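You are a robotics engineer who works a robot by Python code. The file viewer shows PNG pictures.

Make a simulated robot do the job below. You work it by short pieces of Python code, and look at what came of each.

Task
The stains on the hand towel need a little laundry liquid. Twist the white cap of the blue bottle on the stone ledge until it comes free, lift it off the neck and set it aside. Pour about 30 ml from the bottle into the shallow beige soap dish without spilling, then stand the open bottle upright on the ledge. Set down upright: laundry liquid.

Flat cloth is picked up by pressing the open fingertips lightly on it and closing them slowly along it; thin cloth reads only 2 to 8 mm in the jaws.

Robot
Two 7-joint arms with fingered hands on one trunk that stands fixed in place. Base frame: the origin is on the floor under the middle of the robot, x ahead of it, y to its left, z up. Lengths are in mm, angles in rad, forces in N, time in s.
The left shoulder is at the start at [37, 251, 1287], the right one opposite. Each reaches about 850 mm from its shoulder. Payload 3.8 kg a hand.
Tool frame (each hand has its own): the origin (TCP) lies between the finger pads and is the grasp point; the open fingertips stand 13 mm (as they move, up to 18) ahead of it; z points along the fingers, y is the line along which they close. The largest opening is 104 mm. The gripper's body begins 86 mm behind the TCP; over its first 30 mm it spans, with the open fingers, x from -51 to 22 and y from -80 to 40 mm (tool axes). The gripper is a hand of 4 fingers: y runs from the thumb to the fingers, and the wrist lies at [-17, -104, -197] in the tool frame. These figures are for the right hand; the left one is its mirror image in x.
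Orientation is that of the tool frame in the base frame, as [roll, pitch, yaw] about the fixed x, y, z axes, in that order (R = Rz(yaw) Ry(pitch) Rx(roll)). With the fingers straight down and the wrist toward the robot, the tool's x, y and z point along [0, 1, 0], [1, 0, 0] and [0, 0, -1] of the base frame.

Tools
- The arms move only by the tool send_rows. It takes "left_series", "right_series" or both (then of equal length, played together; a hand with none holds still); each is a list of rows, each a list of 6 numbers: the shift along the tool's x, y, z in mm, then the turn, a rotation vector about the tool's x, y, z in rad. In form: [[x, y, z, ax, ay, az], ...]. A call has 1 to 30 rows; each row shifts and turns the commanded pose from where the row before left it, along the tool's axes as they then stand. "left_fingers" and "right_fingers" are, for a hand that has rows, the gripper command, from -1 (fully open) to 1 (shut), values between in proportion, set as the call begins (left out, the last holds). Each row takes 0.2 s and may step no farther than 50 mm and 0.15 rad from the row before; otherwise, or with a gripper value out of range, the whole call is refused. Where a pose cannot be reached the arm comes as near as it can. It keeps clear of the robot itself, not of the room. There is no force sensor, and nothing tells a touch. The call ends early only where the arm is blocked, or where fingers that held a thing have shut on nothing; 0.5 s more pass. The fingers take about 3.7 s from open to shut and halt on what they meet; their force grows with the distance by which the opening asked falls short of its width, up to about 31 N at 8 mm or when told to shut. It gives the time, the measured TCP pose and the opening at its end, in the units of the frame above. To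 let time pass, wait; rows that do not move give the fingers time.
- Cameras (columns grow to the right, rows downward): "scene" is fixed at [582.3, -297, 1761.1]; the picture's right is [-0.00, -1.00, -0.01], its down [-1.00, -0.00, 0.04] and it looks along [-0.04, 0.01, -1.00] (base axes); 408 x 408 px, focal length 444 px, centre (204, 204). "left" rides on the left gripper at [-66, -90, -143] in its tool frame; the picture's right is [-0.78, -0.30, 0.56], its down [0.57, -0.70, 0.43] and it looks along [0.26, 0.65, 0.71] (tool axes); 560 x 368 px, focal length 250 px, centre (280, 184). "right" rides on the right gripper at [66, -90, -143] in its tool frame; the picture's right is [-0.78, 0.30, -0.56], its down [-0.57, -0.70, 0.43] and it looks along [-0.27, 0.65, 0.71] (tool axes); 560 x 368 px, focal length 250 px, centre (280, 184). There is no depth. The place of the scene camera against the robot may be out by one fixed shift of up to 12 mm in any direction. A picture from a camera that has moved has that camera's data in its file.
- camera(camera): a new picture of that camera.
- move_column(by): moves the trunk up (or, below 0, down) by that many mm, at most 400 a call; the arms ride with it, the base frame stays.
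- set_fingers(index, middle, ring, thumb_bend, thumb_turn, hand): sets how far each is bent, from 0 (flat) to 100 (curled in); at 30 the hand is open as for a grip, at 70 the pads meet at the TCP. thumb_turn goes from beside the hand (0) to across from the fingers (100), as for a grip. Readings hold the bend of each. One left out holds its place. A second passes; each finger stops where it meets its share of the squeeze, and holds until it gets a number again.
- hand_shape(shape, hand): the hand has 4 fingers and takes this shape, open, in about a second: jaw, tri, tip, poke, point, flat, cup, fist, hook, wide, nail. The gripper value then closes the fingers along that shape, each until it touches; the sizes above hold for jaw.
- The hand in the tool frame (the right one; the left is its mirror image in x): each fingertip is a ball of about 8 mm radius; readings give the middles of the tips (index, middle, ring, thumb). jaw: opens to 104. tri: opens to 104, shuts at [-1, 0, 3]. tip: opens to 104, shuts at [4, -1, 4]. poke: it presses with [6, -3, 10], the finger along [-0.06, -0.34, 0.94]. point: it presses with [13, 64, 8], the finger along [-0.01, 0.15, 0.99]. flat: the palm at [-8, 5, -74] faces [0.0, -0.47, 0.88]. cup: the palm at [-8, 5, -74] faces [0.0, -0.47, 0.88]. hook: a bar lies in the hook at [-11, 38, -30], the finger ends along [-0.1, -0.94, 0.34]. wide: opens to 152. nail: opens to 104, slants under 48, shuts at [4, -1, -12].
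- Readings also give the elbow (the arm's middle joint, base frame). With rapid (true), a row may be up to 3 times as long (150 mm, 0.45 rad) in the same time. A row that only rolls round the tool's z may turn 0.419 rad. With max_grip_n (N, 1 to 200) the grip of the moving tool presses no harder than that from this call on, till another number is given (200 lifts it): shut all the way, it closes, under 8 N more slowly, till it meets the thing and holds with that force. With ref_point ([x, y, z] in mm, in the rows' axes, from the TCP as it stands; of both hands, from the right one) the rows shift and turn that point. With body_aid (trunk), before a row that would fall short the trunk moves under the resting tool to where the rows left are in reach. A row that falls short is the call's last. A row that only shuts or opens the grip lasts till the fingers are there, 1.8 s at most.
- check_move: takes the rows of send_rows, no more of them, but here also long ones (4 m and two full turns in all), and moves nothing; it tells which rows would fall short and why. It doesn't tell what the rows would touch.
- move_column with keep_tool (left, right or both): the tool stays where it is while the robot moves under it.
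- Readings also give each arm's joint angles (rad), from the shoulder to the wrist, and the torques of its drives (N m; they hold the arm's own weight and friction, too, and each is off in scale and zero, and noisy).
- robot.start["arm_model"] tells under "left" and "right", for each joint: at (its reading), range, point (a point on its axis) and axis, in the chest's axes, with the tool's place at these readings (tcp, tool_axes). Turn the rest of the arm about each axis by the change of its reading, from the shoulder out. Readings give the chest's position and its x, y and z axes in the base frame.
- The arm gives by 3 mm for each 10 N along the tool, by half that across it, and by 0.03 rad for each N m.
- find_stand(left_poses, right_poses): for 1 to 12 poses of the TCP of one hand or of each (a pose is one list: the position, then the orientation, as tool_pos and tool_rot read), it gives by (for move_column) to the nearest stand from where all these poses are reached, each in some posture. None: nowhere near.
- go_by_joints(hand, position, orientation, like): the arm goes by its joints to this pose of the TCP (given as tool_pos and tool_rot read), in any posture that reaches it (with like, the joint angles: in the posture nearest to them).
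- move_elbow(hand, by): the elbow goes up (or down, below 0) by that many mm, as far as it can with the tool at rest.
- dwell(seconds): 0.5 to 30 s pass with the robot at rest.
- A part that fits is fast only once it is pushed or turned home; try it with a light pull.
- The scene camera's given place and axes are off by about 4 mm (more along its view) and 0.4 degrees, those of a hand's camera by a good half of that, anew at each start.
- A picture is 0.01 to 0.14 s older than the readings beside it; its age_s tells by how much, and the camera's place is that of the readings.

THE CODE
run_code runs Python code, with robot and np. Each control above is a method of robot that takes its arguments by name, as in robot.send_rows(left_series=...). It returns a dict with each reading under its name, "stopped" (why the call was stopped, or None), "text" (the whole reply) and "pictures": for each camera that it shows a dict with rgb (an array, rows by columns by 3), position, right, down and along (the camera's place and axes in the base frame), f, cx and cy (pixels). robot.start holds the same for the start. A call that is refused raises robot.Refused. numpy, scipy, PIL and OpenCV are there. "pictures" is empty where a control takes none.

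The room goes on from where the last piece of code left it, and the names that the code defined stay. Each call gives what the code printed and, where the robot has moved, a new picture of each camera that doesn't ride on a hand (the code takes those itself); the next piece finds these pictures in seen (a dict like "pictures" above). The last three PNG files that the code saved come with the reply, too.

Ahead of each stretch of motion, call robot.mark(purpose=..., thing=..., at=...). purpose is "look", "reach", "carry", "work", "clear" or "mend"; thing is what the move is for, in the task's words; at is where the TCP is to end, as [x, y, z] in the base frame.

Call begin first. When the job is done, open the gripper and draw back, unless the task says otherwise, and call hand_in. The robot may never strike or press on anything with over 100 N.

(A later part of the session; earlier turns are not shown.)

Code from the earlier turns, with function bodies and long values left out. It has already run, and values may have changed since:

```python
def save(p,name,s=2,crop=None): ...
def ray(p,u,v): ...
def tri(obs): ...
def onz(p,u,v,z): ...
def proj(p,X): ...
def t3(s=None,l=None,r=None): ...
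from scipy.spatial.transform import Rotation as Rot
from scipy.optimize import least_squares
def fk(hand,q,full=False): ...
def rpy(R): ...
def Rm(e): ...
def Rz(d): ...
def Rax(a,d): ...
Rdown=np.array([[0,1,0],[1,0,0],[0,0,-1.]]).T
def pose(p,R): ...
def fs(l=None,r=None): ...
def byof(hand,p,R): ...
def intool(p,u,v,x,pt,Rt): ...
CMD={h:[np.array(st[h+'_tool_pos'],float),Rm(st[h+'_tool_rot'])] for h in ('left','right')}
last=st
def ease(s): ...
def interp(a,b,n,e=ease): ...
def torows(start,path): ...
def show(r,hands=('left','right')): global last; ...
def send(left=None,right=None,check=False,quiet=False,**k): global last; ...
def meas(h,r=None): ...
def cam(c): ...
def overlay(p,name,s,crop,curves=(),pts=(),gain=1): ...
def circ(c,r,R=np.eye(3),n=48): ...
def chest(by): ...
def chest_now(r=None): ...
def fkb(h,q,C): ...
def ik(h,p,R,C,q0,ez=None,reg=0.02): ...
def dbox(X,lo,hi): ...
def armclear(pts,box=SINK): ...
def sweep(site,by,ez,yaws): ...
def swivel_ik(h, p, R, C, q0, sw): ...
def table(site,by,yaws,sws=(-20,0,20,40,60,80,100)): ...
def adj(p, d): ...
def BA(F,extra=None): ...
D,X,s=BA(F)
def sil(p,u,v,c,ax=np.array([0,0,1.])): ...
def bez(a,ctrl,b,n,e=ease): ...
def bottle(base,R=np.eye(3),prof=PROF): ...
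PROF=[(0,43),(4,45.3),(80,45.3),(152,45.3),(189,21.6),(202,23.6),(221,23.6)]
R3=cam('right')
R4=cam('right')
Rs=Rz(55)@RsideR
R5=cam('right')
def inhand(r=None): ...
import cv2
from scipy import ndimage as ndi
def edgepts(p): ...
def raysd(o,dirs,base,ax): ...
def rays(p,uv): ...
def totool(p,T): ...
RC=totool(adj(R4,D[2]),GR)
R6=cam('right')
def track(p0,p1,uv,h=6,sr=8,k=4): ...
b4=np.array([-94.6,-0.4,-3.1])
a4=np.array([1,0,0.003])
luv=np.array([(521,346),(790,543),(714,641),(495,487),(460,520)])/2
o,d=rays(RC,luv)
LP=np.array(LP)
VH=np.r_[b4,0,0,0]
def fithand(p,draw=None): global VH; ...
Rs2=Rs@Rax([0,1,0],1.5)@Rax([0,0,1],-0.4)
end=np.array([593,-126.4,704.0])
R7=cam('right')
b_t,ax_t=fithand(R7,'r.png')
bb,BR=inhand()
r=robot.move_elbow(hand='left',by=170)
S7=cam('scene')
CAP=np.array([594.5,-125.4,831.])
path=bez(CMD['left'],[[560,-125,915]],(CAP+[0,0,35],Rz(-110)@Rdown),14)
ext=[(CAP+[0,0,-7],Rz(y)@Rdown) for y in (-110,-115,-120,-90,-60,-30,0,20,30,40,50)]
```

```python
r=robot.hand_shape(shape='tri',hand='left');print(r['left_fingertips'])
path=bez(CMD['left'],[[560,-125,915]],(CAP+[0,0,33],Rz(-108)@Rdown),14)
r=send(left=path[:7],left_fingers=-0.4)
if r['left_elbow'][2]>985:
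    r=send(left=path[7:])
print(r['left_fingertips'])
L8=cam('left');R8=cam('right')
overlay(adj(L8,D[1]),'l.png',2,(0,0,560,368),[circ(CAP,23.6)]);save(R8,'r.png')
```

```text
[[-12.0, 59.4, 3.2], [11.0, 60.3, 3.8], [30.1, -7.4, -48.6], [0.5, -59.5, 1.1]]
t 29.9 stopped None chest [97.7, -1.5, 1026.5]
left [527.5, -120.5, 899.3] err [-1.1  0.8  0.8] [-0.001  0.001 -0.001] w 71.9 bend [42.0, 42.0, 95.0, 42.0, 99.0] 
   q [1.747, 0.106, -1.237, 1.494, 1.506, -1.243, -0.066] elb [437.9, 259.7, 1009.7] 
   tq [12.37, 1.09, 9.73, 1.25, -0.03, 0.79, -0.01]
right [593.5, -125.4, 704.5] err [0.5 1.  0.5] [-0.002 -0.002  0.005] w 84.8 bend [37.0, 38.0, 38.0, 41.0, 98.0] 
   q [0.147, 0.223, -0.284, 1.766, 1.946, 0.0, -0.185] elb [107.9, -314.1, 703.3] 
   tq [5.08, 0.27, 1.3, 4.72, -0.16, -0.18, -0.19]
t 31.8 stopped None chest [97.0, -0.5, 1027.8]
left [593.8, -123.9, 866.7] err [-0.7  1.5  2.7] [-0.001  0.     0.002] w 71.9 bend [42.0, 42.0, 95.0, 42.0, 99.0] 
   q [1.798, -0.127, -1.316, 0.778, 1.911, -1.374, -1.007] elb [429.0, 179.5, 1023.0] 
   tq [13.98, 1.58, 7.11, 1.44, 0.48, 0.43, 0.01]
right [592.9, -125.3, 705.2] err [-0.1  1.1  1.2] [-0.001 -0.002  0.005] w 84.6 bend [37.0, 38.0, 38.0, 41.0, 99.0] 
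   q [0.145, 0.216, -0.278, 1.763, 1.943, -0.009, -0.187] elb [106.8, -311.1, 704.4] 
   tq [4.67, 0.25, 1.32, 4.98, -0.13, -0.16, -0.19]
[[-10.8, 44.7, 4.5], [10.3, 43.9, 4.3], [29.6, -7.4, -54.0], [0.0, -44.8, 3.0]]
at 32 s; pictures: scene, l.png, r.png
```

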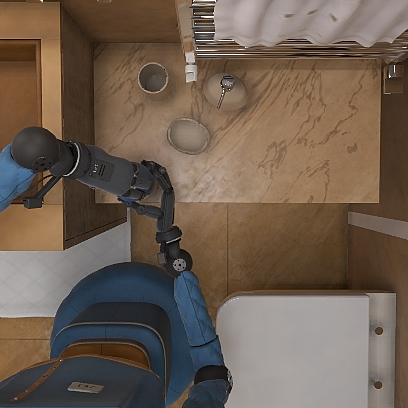

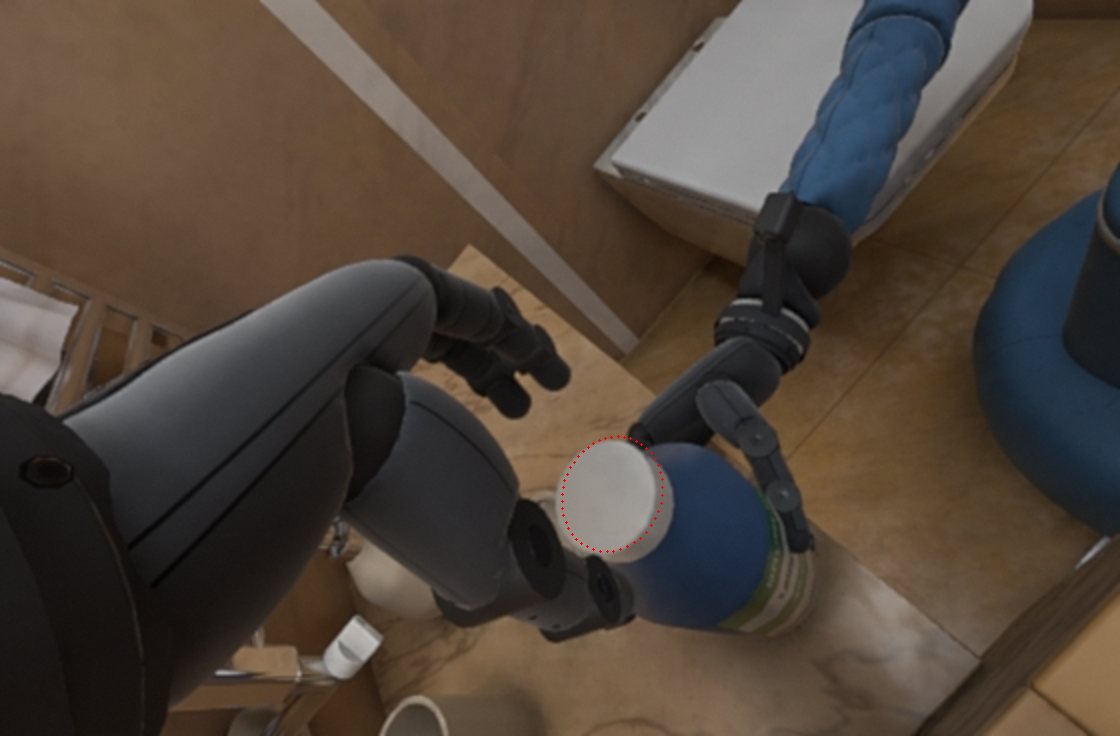

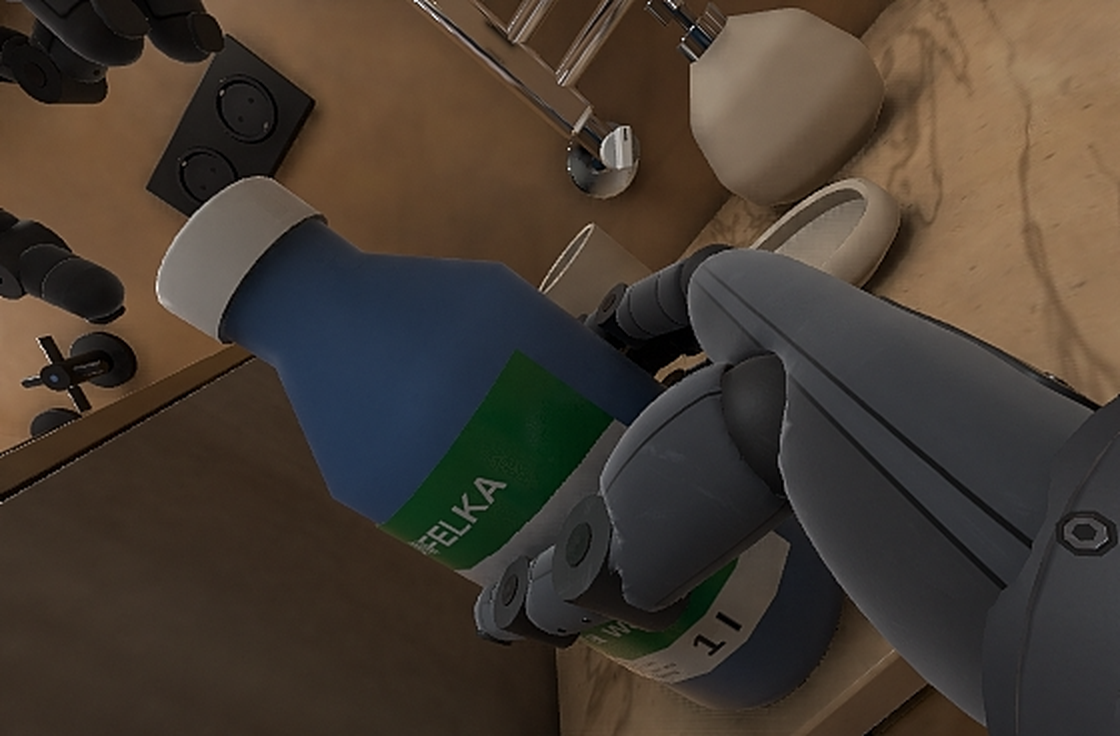

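```python
def tipsb(h,r=None):
    r=r or last;p,R=meas(h,r);return p+np.array(r[h+'_fingertips'])@R.T
def ball(p,c,r=8):
    d=c-p['position'];d/=np.linalg.norm(d);e=np.cross(d,[.3,.1,1]);e/=np.linalg.norm(e);return circ(c,r,np.stack([e,np.cross(d,e),d],1),24)
La=adj(L8,D[1]);Ra=adj(R8,D[2])
overlay(La,'l.png',8,(230,150,360,330),[circ(CAP,23.6),circ(CAP-[0,0,19],23.6)]+[ball(La,t) for t in tipsb('left')],gain=1.4)
overlay(Ra,'r.png',5,(0,0,200,190),[circ(CAP,23.6),circ(CAP-[0,0,19],23.6)]+[ball(Ra,t) for t in tipsb('left')],gain=2)
b_t,ax_t=fithand(R8);bb,BR=inhand();print(bb,BR[:,2],bb+221*BR[:,2])
print(onz(La,303,247.5,831),onz(L8,303,247.5,831))
```

```text
in hand base [-96.4  -1.1  -3. ] axis deg (y,z) [0.84 2.04] spin 0.1 top [124.4   2.2   4.9] n 118 5 rms 0.17
[ 592.47717158 -125.51729549  608.7502046 ] [0.01021382 0.00424235 0.99993884] [ 594.73442584 -124.57973662  829.73668787]
[ 596.6 -125.5  831. ] [ 597.6 -125.5  831. ]
at 32 s; pictures: l.png, r.png
```

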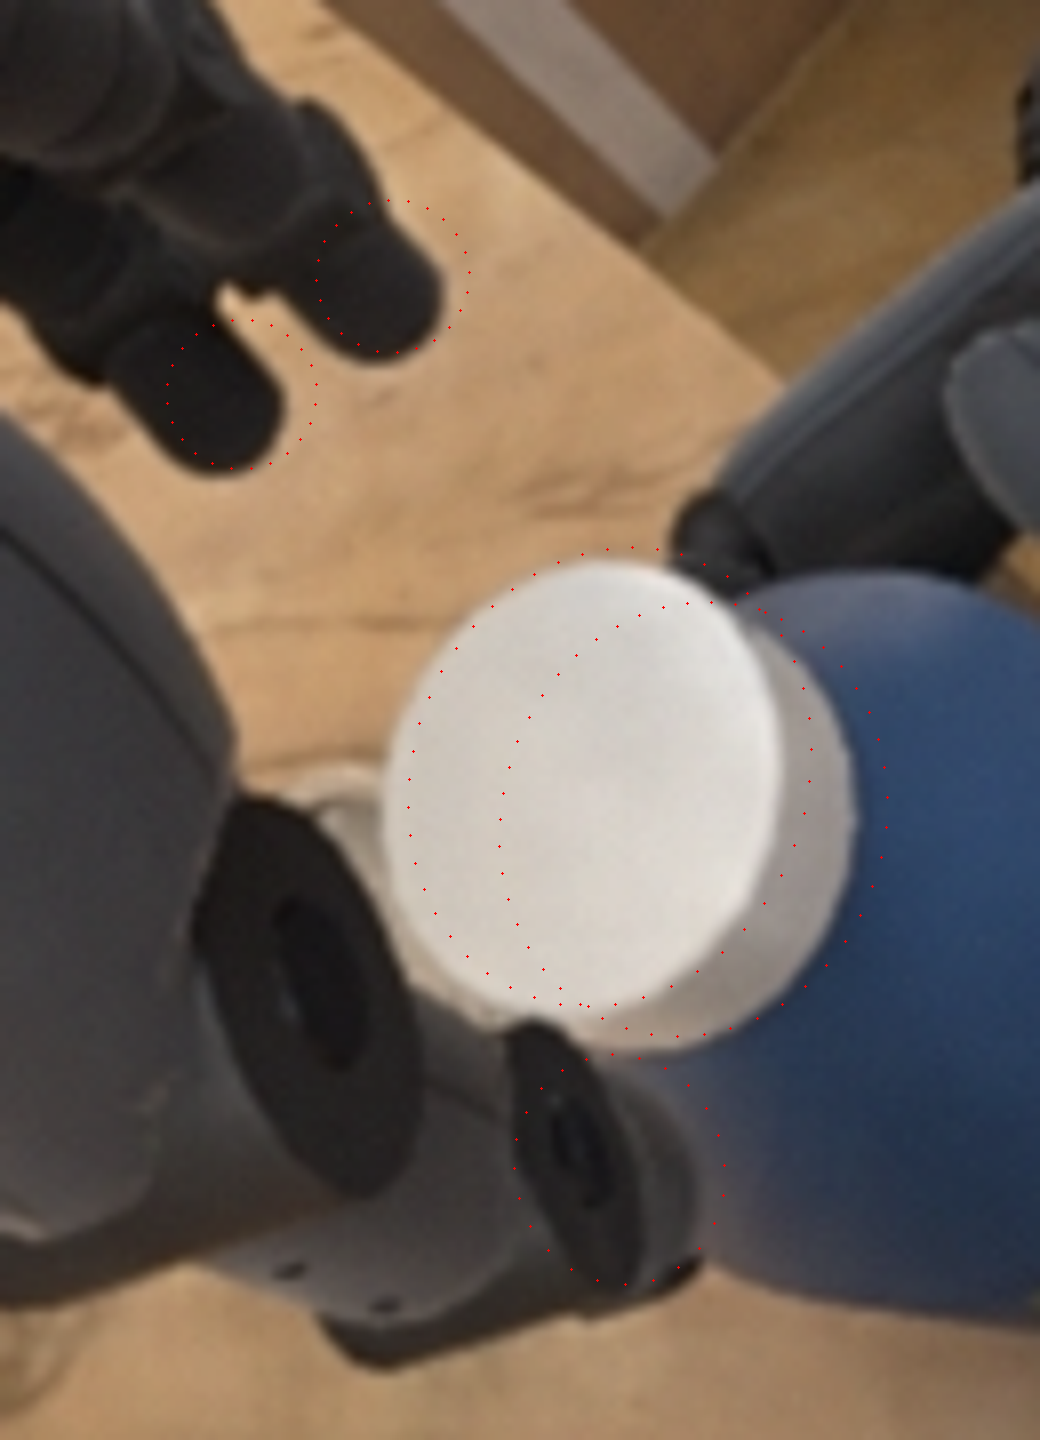

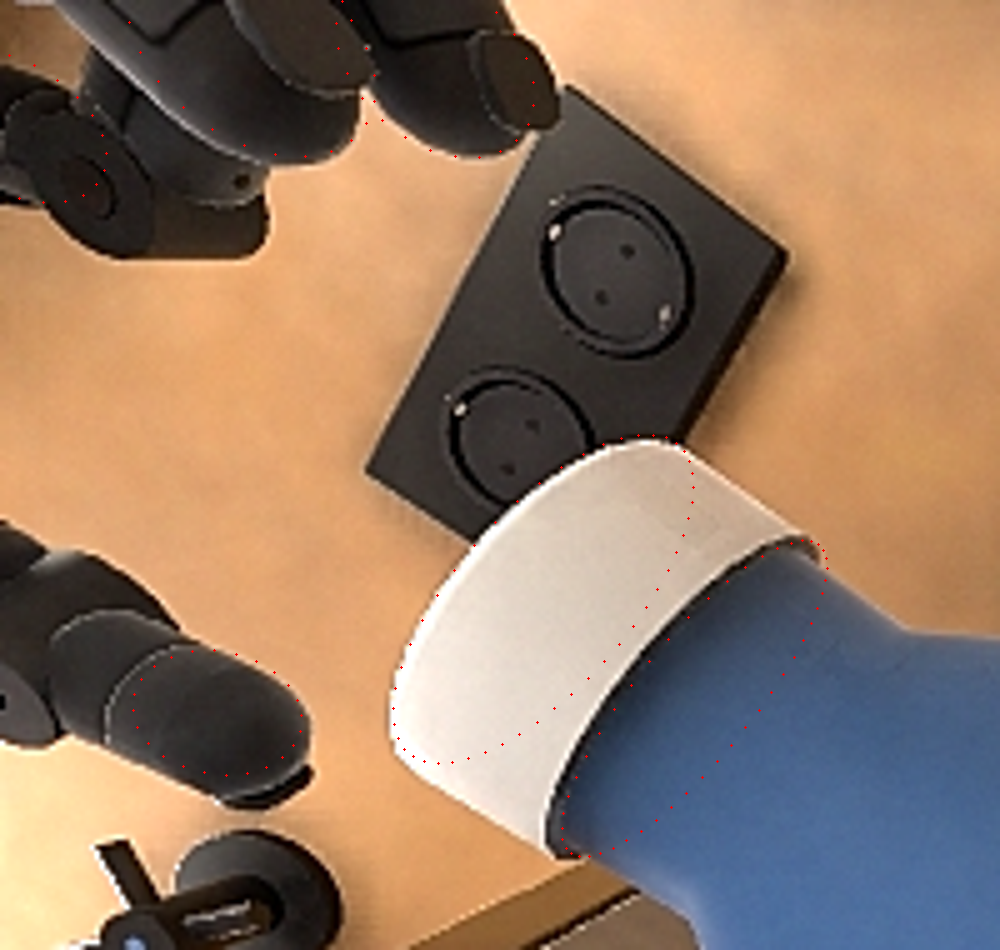

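```python
GC=np.array([595.2,-126.3,823.0])
r=send(left=interp(CMD['left'],(GC,Rz(-115)@Rdown),5),left_fingers=-0.25)
r=send(left=[tuple(CMD['left'])]*2,left_fingers=1);print(r['left_fingertips'])
def look2():
    global Lp,Rp,b_t,ax_t
    Lp=cam('left');Rp=cam('right')
    overlay(Lp,'l.png',3,(140,110,480,368),gain=1.3);overlay(Rp,'r.png',3,(0,0,440,368),gain=1.5)
    b_t,ax_t=fithand(Rp);bb,BR=inhand();print('base',bb.round(1),'axis',BR[:,2].round(3),'top',(bb+221*BR[:,2]).round(1))
look2()
```

```text
t 34.0 stopped None chest [96.9, -0.5, 1028.1]
left [593.9, -126.3, 825.8] err [-1.3  0.   2.8] [ 0.002  0.    -0.001] w 64.7 bend [45.0, 45.0, 95.0, 45.0, 99.0] 
   q [1.784, -0.211, -1.447, 0.595, 2.047, -1.389, -1.253] elb [416.3, 153.5, 1015.2] 
   tq [13.92, 1.53, 6.28, 1.05, 0.6, 0.14, 0.0]
right [593.0, -125.2, 705.2] err [0.  1.2 1.2] [-0.002 -0.002  0.005] w 84.3 bend [37.0, 38.0, 38.0, 41.0, 99.0] 
   q [0.145, 0.213, -0.276, 1.761, 1.941, -0.012, -0.188] elb [107.2, -311.7, 706.2] 
   tq [4.61, 0.34, 1.24, 4.94, -0.11, -0.06, -0.15]
t 36.1 stopped None chest [97.0, -0.4, 1028.1]
left [594.0, -125.8, 826.0] err [-1.2  0.5  3. ] [0.002 0.    0.   ] w 33.3 bend [56.0, 56.0, 100.0, 60.0, 100.0] 
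   q [1.784, -0.208, -1.447, 0.602, 2.047, -1.388, -1.25] elb [419.3, 155.7, 1014.4] 
   tq [14.38, -0.04, 6.68, 1.22, 0.85, 0.27, -0.04]
right [593.2, -125.1, 705.1] err [0.2 1.3 1.1] [-0.002 -0.002  0.005] w 84.3 bend [37.0, 38.0, 38.0, 41.0, 98.0] 
   q [0.143, 0.211, -0.274, 1.761, 1.939, -0.014, -0.19] elb [107.2, -311.7, 706.2] 
   tq [4.49, 0.26, 1.41, 5.18, -0.06, -0.15, -0.11]
[[-9.3, 26.2, 3.9], [10.6, 26.6, 4.5], [30.5, -6.2, -60.6], [0.4, -29.1, 3.1]]
in hand base [-96.2  -1.2  -2.8] axis deg (y,z) [1.03 1.89] spin 0.1 top [124.7   2.7   4.5] n 98 5 rms 0.15
base [ 592.8 -125.2  608.9] axis [0.01  0.001 1.   ] top [ 595.1 -124.9  829.9]
at 36 s; pictures: scene, l.png, r.png
```

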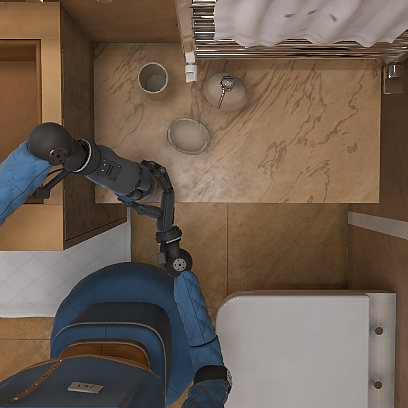

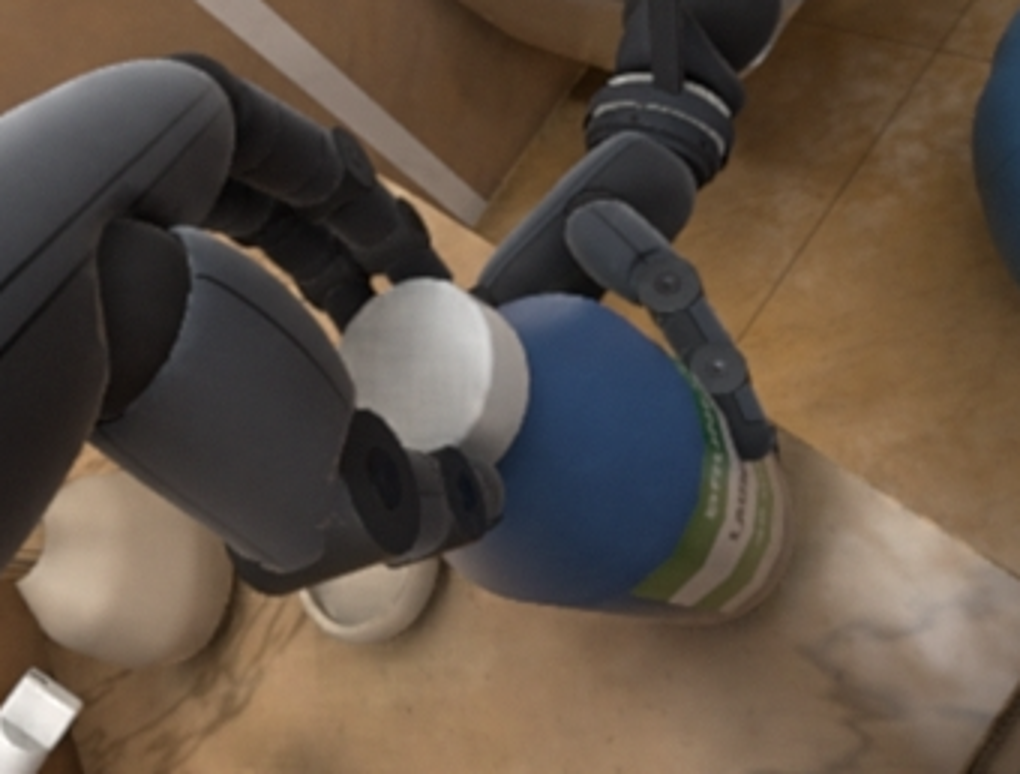

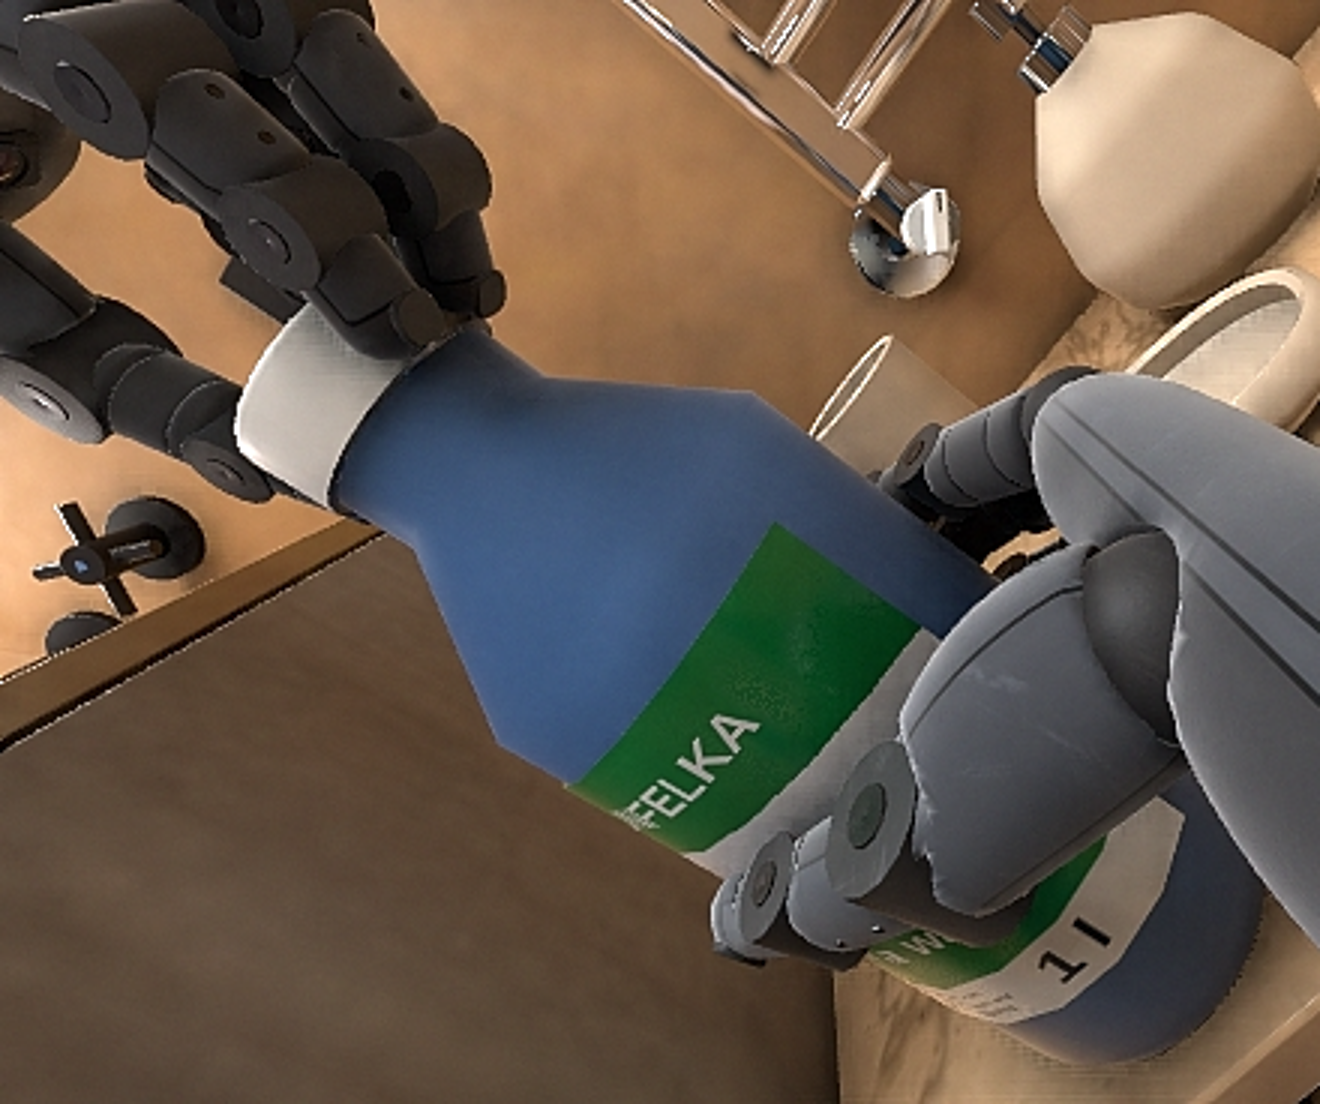

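```python
robot.mark(purpose='work',thing='white cap',at=list(GC+[0,0,3]))
Rcap0=Rp
r=send(left=interp(CMD['left'],(GC+[0,0,1.8],Rz(-60)@Rdown),9));print(r['left_fingertips'])
look2()
```

```text
t 38.5 stopped None chest [98.5, -0.5, 1025.9]
left [594.3, -125.3, 825.8] err [-0.9  1.   1. ] [-0.008 -0.007 -0.001] w 30.8 bend [56.0, 57.0, 100.0, 60.0, 99.0] 
   q [1.984, 0.08, -1.789, 1.374, 1.58, -0.768, 0.304] elb [432.3, 246.4, 1070.8] 
   tq [13.81, 2.49, 11.16, -0.32, 0.19, 0.64, 0.02]
right [592.5, -123.2, 705.1] err [-0.5  3.2  1.1] [-0.005 -0.007  0.003] w 84.4 bend [37.0, 38.0, 38.0, 41.0, 99.0] 
   q [0.14, 0.202, -0.267, 1.766, 1.934, -0.019, -0.195] elb [105.6, -308.3, 701.9] 
   tq [5.08, 1.46, 1.97, 4.78, 0.06, 0.64, -0.01]
[[-9.3, 26.2, 3.9], [10.5, 25.3, 4.0], [30.5, -4.7, -64.5], [-1.8, -29.1, 3.0]]
in hand base [-96.   -0.9  -3.4] axis deg (y,z) [0.85 2.06] spin -0.1 top [124.8   2.4   4.6] n 168 5 rms 0.16
base [ 592.5 -124.2  609. ] axis [0.005 0.008 1.   ] top [ 593.6 -122.5  830. ]
at 38 s; pictures: scene, l.png, r.png
```

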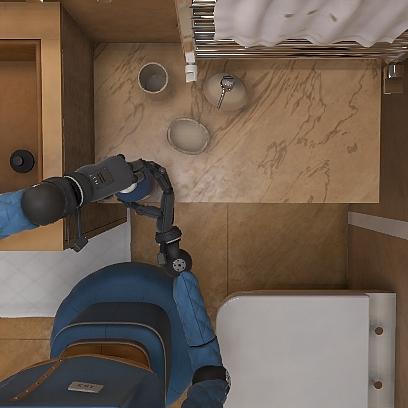

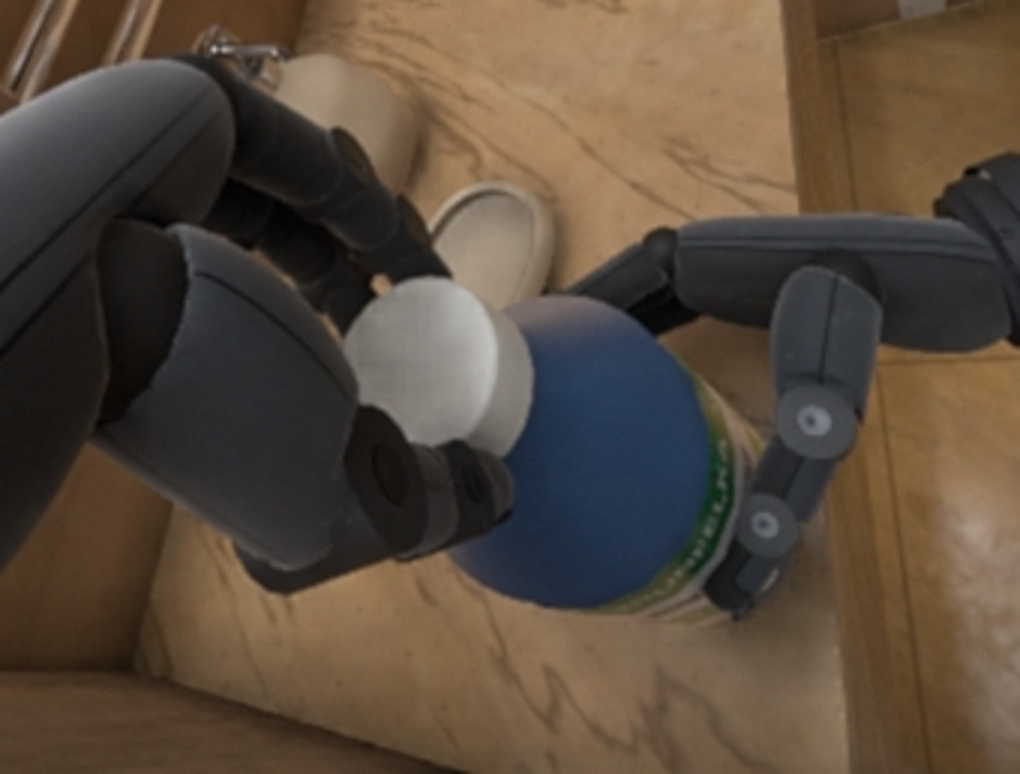

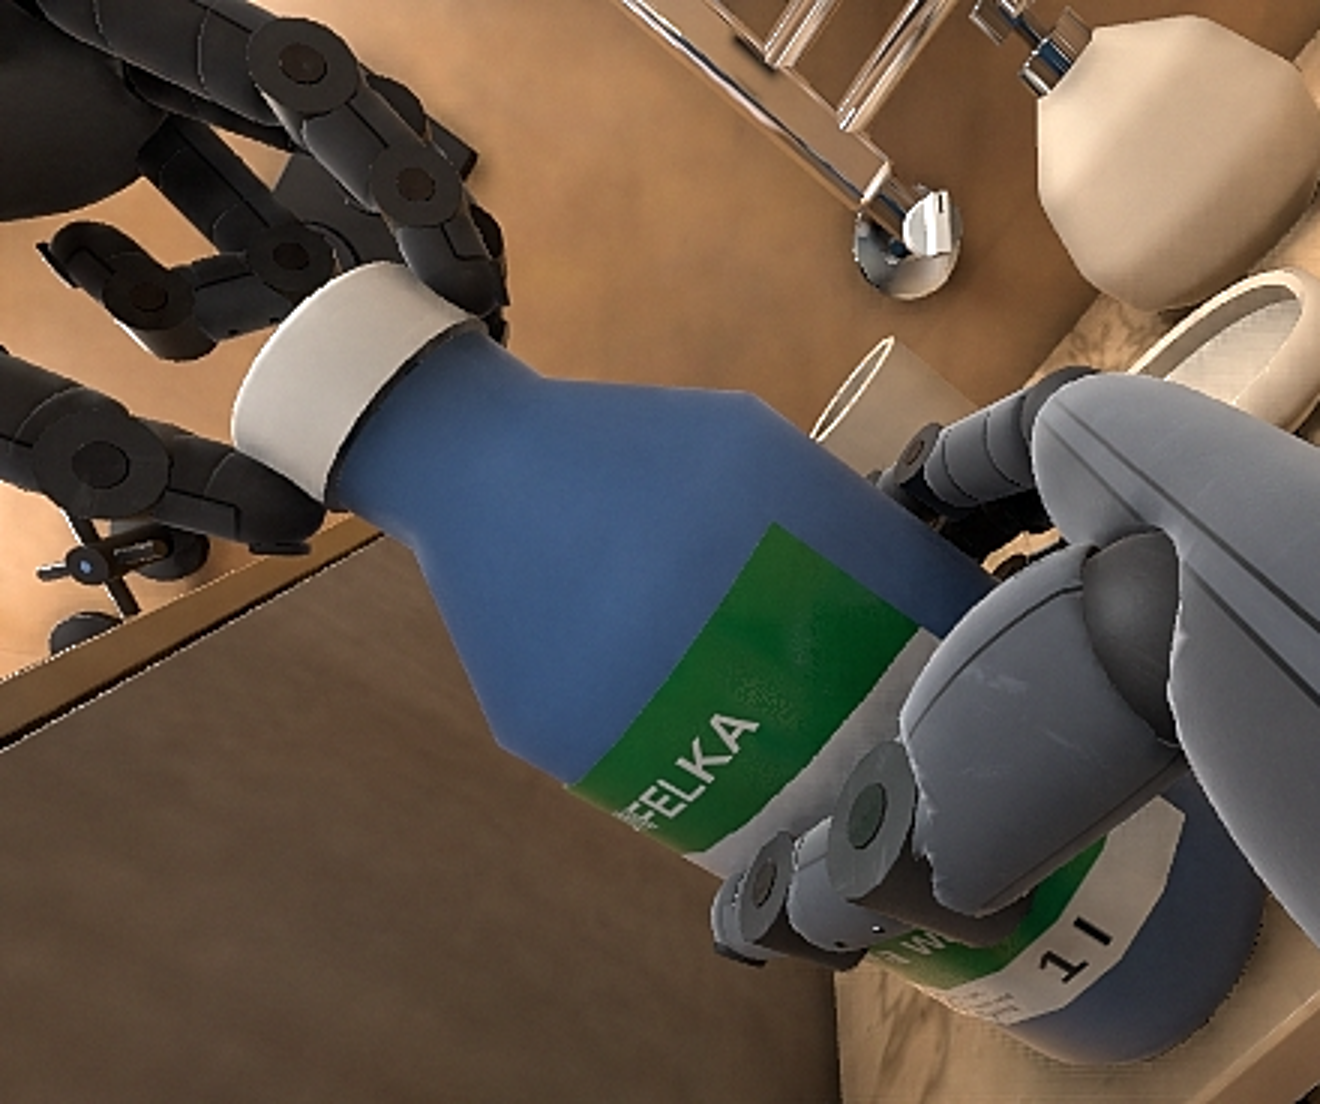

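```python
def twist(y0,y1,c0,c1,n,ecc=1.2):
    out=[]
    for i in range(1,n+1):
        s=ease(i/n);R=Rz(y0+(y1-y0)*s)@Rdown;out.append((np.array(c0)+(np.array(c1)-c0)*s+ecc*R[:,1],R))
    return out
c0=CMD['left'][0]-1.2*CMD['left'][1][:,1]
r=send(left=twist(-60,35,c0,[594.8,-125.8,826.0],15));print(r['left_fingertips'])
look2()
def capring(p,name,z0=202,extra=()):
    c=dict(RC);c['rgb']=p['rgb'];e1=np.cross([0,0,1],ax_t);e1/=np.linalg.norm(e1);Q=np.stack([e1,np.cross(ax_t,e1),ax_t],1)
    # height of the cap's lower edge on the side that faces the camera
    v=RC['position']-b_t;v-=ax_t*(v@ax_t);v/=np.linalg.norm(v);hs=[]
    for a in (-30,-15,0,15,30):
        w=Rax(ax_t,a)@v;zs=np.arange(192,216,.1);uv=proj(c,b_t+23.6*w+zs[:,None]*ax_t)-.5
        g=ndi.map_coordinates(p['rgb'][...,0].astype(float),[uv[:,1],uv[:,0]],order=1);hs.append(zs[np.argmax(ndi.gaussian_filter1d(g,4,order=1))].round(1))
    print(name,'cap edge',hs)
capring(Rcap0,'before');capring(Rp,'now')
```

```text
t 42.0 stopped None chest [95.9, -0.4, 1028.1]
left [593.7, -124.5, 827.5] err [-2.1  0.6  1.5] [ 0.002 -0.005  0.005] w 30.7 bend [56.0, 56.0, 100.0, 60.0, 100.0] 
   q [1.869, -0.34, -1.628, 1.035, 1.042, -1.784, 1.936] elb [407.3, 119.5, 1037.1] 
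   tq [12.43, 2.68, 7.95, -0.26, -0.71, -0.91, -0.08]
right [592.7, -123.2, 705.1] err [-0.3  3.2  1.1] [-0.004 -0.006  0.003] w 84.5 bend [37.0, 38.0, 38.0, 41.0, 99.0] 
   q [0.14, 0.197, -0.264, 1.761, 1.93, -0.024, -0.197] elb [108.8, -305.1, 705.1] 
   tq [4.71, 0.81, 2.73, 4.3, -0.08, 0.53, -0.13]
[[-9.3, 26.2, 3.9], [10.5, 25.3, 4.0], [30.5, -4.7, -64.5], [1.0, -28.9, 2.5]]
in hand base [-96.3  -1.   -3.2] axis deg (y,z) [0.96 2.23] spin 0.1 top [124.5   2.7   5.4] n 74 5 rms 0.18
base [ 592.6 -123.9  608.7] axis [0.01  0.009 1.   ] top [ 594.7 -122.   829.7]
before cap edge [np.float64(204.1), np.float64(204.2), np.float64(204.3), np.float64(204.3), np.float64(203.3)]
now cap edge [np.float64(205.8), np.float64(205.9), np.float64(205.8), np.float64(208.0), np.float64(206.0)]
at 42 s; pictures: scene, l.png, r.png
```

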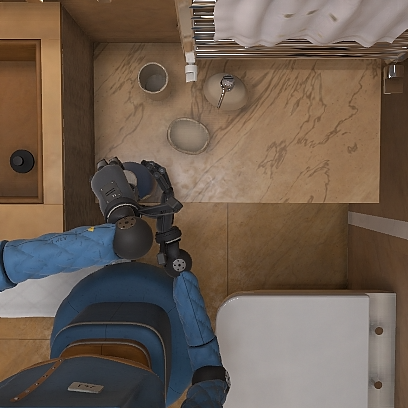

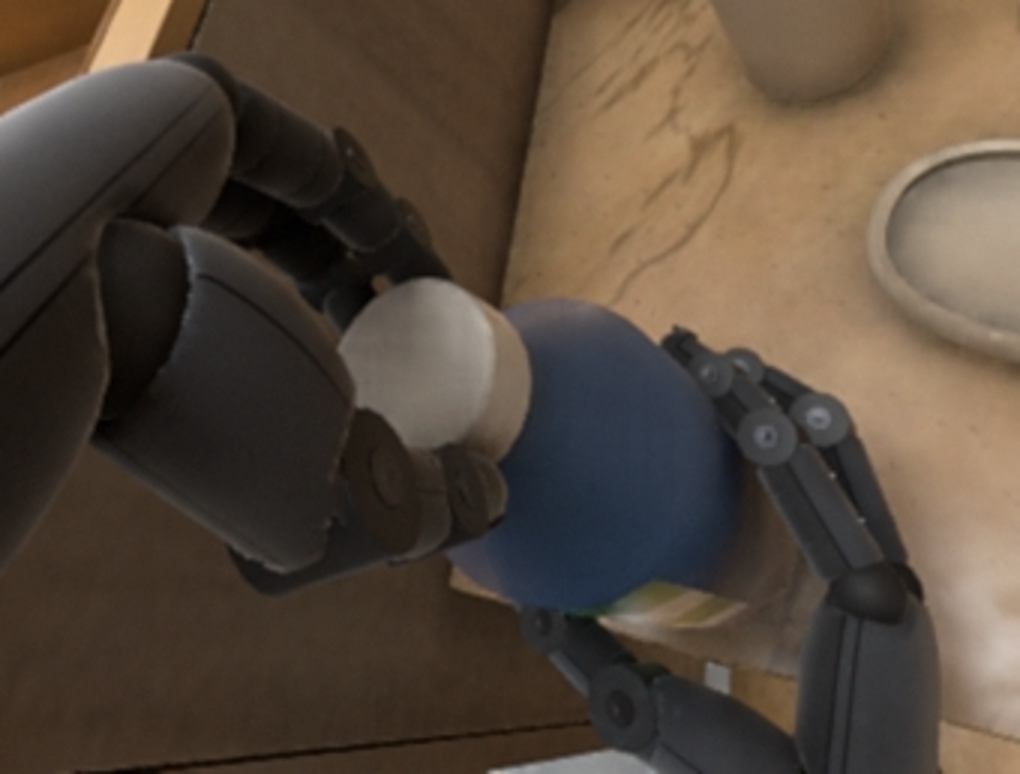

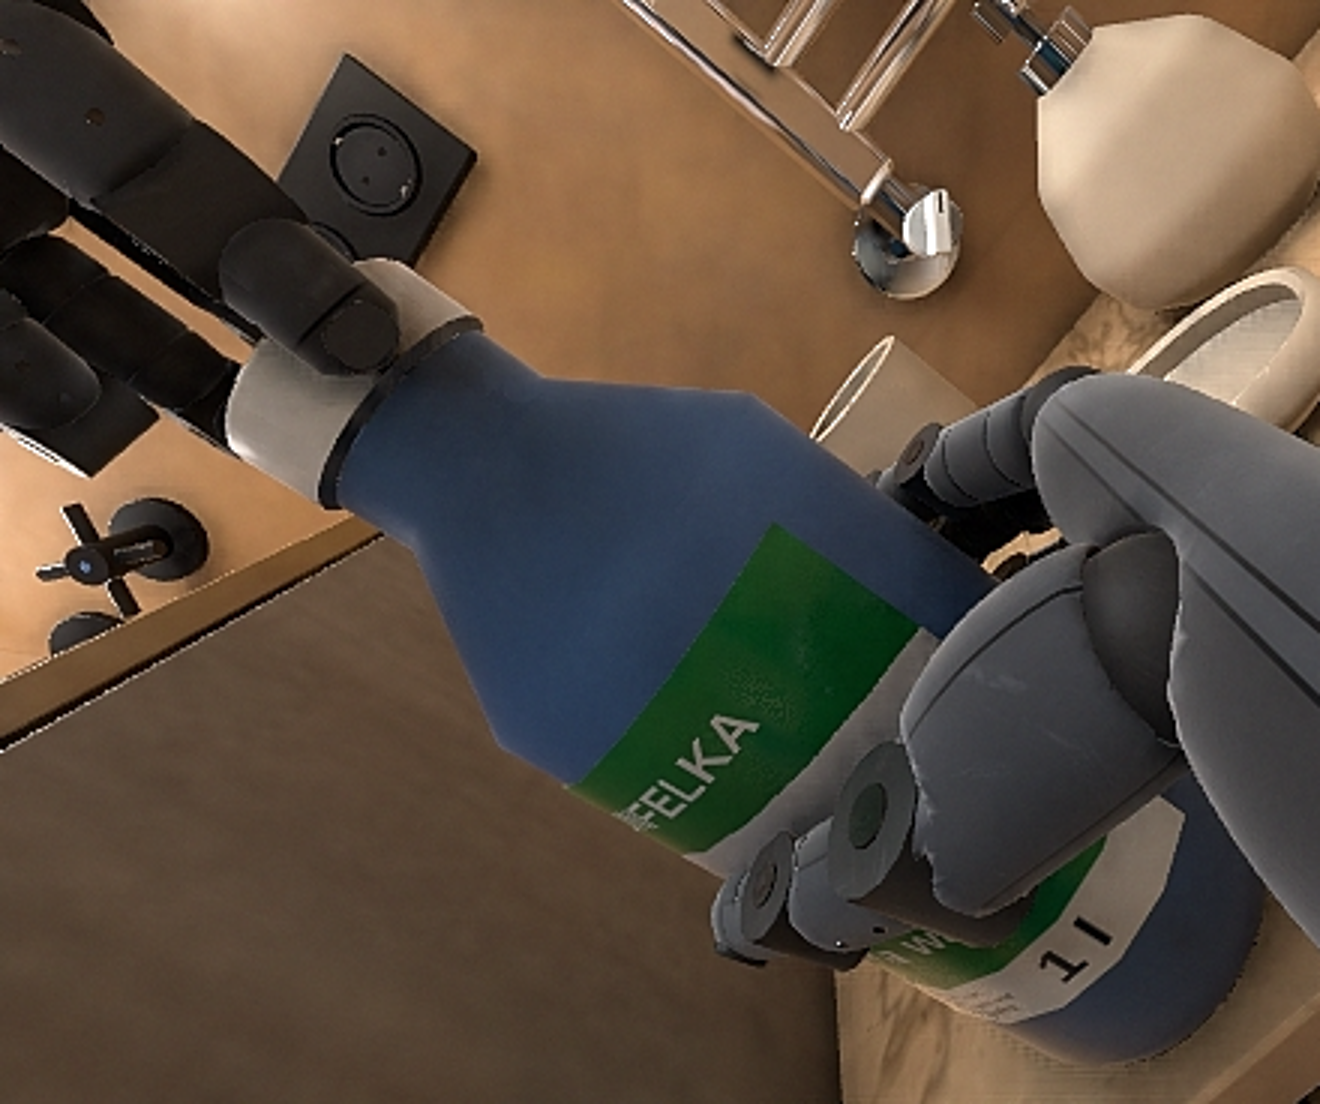

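```python
Ldish=Lp;Rdish=Rp
c0=CMD['left'][0]-1.2*CMD['left'][1][:,1];c1=np.array([595.6,-124.2,824.0])
robot.mark(purpose='reach',thing='white cap',at=list(c1))
r=send(left=[tuple(CMD['left'])]+twist(35,-115,c0,c1,14),left_fingers=-0.3)
Lq=cam('left');La=adj(Lq,D[1]);overlay(La,'a.png',6,(220,140,370,330),[circ([594.5,-124,832.6],23.6)]+[ball(La,t) for t in tipsb('left')],gain=1.3)
b_t,ax_t=fithand(cam('right'));bb,BR=inhand();print(bb,BR[:,2],bb+221*BR[:,2])
```

```text
t 46.5 stopped None chest [97.7, 0.9, 1025.9]
left [592.6, -124.3, 826.7] err [-2.5  1.   2.7] [-0.003  0.002 -0.003] w 67.0 bend [44.0, 44.0, 95.0, 44.0, 99.0] 
   q [1.775, -0.194, -1.415, 0.625, 2.018, -1.395, -1.236] elb [423.9, 162.0, 1014.0] 
   tq [13.57, 0.57, 6.08, 1.42, 0.52, 0.24, 0.0]
right [593.0, -123.5, 704.9] err [0.  2.9 0.9] [-0.004 -0.007 -0.001] w 84.0 bend [37.0, 38.0, 38.0, 41.0, 98.0] 
   q [0.14, 0.199, -0.265, 1.761, 1.93, -0.019, -0.194] elb [105.0, -307.2, 700.6] 
   tq [4.48, 1.55, 2.08, 4.95, -0.01, 0.38, -0.07]
in hand base [-96.1  -1.5  -3. ] axis deg (y,z) [1.15 2.1 ] spin 0.2 top [124.7   3.    5.1] n 101 5 rms 0.17
[ 592.7709842  -123.80088579  608.75554906] [0.00970579 0.00514119 0.99993968] [ 594.91596287 -122.66468314  829.74221859]
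at 46 s; pictures: scene, a.png
```

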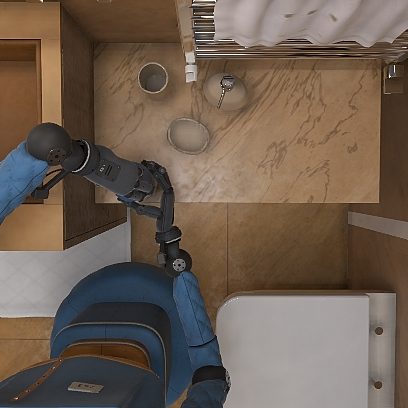

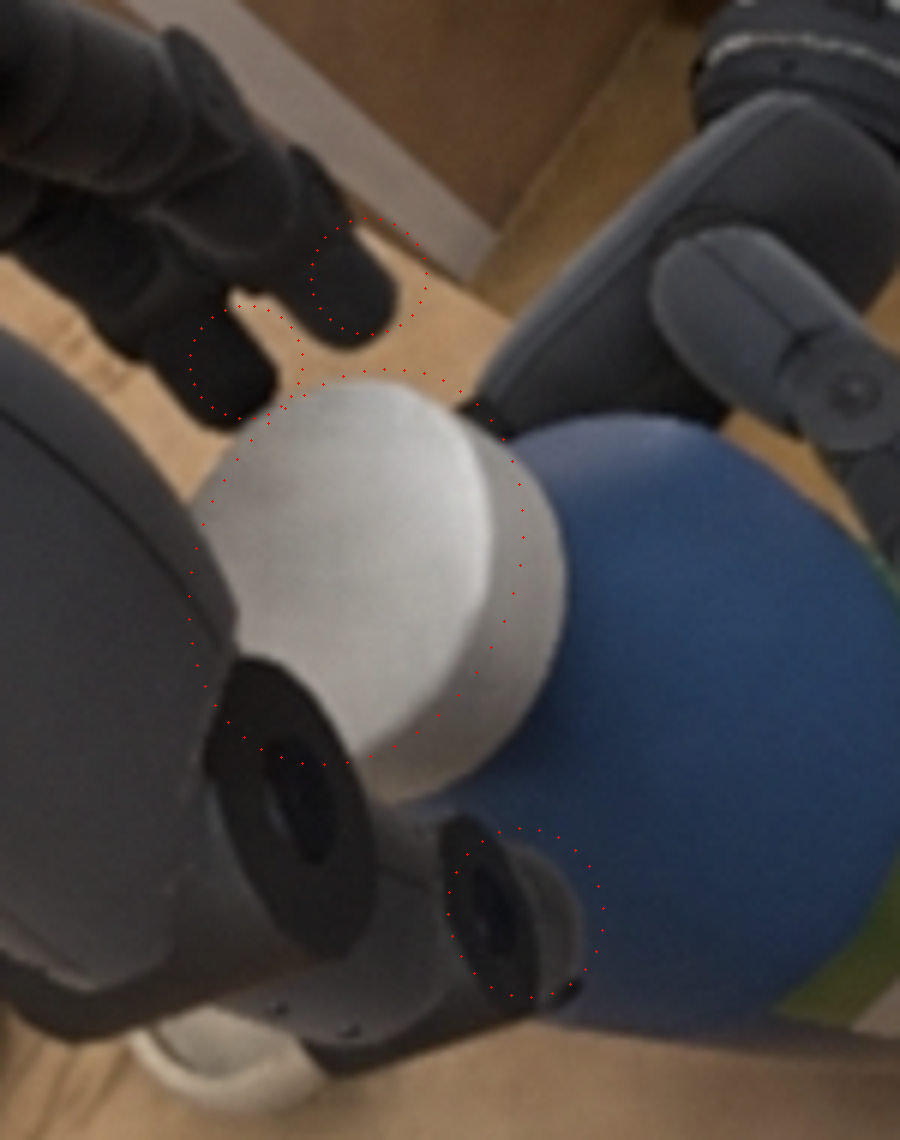

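```python
robot.mark(purpose='work',thing='white cap',at=[595,-124,831])
r=send(left=[(CMD['left'][0]+[0.9,0,0.3],CMD['left'][1])]*2,left_fingers=1)
if r['left_grip_width']>40: r=send(left=[tuple(CMD['left'])]*3)
c0=CMD['left'][0]-1.2*CMD['left'][1][:,1]
path=twist(-115,35,c0,[595.0,-124.6,829.6],22)
r=send(left=path);print(r['left_fingertips'])
look2();capring(Rp,'now')
```

```text
t 48.5 stopped None chest [97.6, 0.8, 1025.9]
left [594.3, -123.7, 824.9] err [-1.7  1.6  0.6] [-0.     0.003  0.002] w 34.3 bend [55.0, 56.0, 100.0, 60.0, 100.0] 
   q [1.777, -0.201, -1.414, 0.611, 2.016, -1.396, -1.237] elb [423.5, 160.4, 1010.8] 
   tq [13.92, 1.02, 6.03, 0.63, 0.34, 0.19, -0.08]
right [593.0, -123.5, 704.9] err [0.  2.9 0.9] [-0.001 -0.005 -0.001] w 84.0 bend [37.0, 38.0, 38.0, 42.0, 98.0] 
   q [0.141, 0.199, -0.265, 1.761, 1.932, -0.017, -0.194] elb [105.0, -307.2, 700.6] 
   tq [4.52, 0.89, 2.04, 4.66, -0.07, 0.42, -0.12]
t 54.2 stopped None chest [96.9, -0.1, 1028.6]
left [595.9, -123.1, 832.5] err [-0.1  0.8  2.9] [-0.003  0.004  0.002] w 33.0 bend [55.0, 56.0, 100.0, 60.0, 100.0] 
   q [1.873, -0.332, -1.616, 1.037, 1.044, -1.785, 1.923] elb [408.4, 117.0, 1036.5] 
   tq [12.21, 1.68, 7.37, -0.18, -0.69, -0.2, -0.05]
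right [593.6, -125.4, 706.4] err [0.6 1.  2.4] [-0.001 -0.005 -0.001] w 84.1 bend [37.0, 38.0, 38.0, 42.0, 99.0] 
   q [0.14, 0.197, -0.264, 1.759, 1.929, -0.021, -0.192] elb [105.4, -305.5, 703.5] 
   tq [4.11, 0.72, 2.15, 4.57, -0.16, 0.21, -0.18]
[[-9.5, 26.9, 4.4], [10.9, 26.0, 4.2], [30.1, -6.0, -64.0], [0.1, -27.7, 3.1]]
in hand base [-96.2  -0.7  -3.1] axis deg (y,z) [0.95 2.09] spin -0.0 top [124.7   2.9   5. ] n 71 5 rms 0.19
base [ 593.7 -125.9  610.2] axis [0.008 0.004 1.   ] top [ 595.6 -125.1  831.2]
now cap edge [np.float64(211.4), np.float64(211.1), np.float64(202.5), np.float64(207.7), np.float64(210.2)]
at 54 s; pictures: scene, l.png, r.png
```

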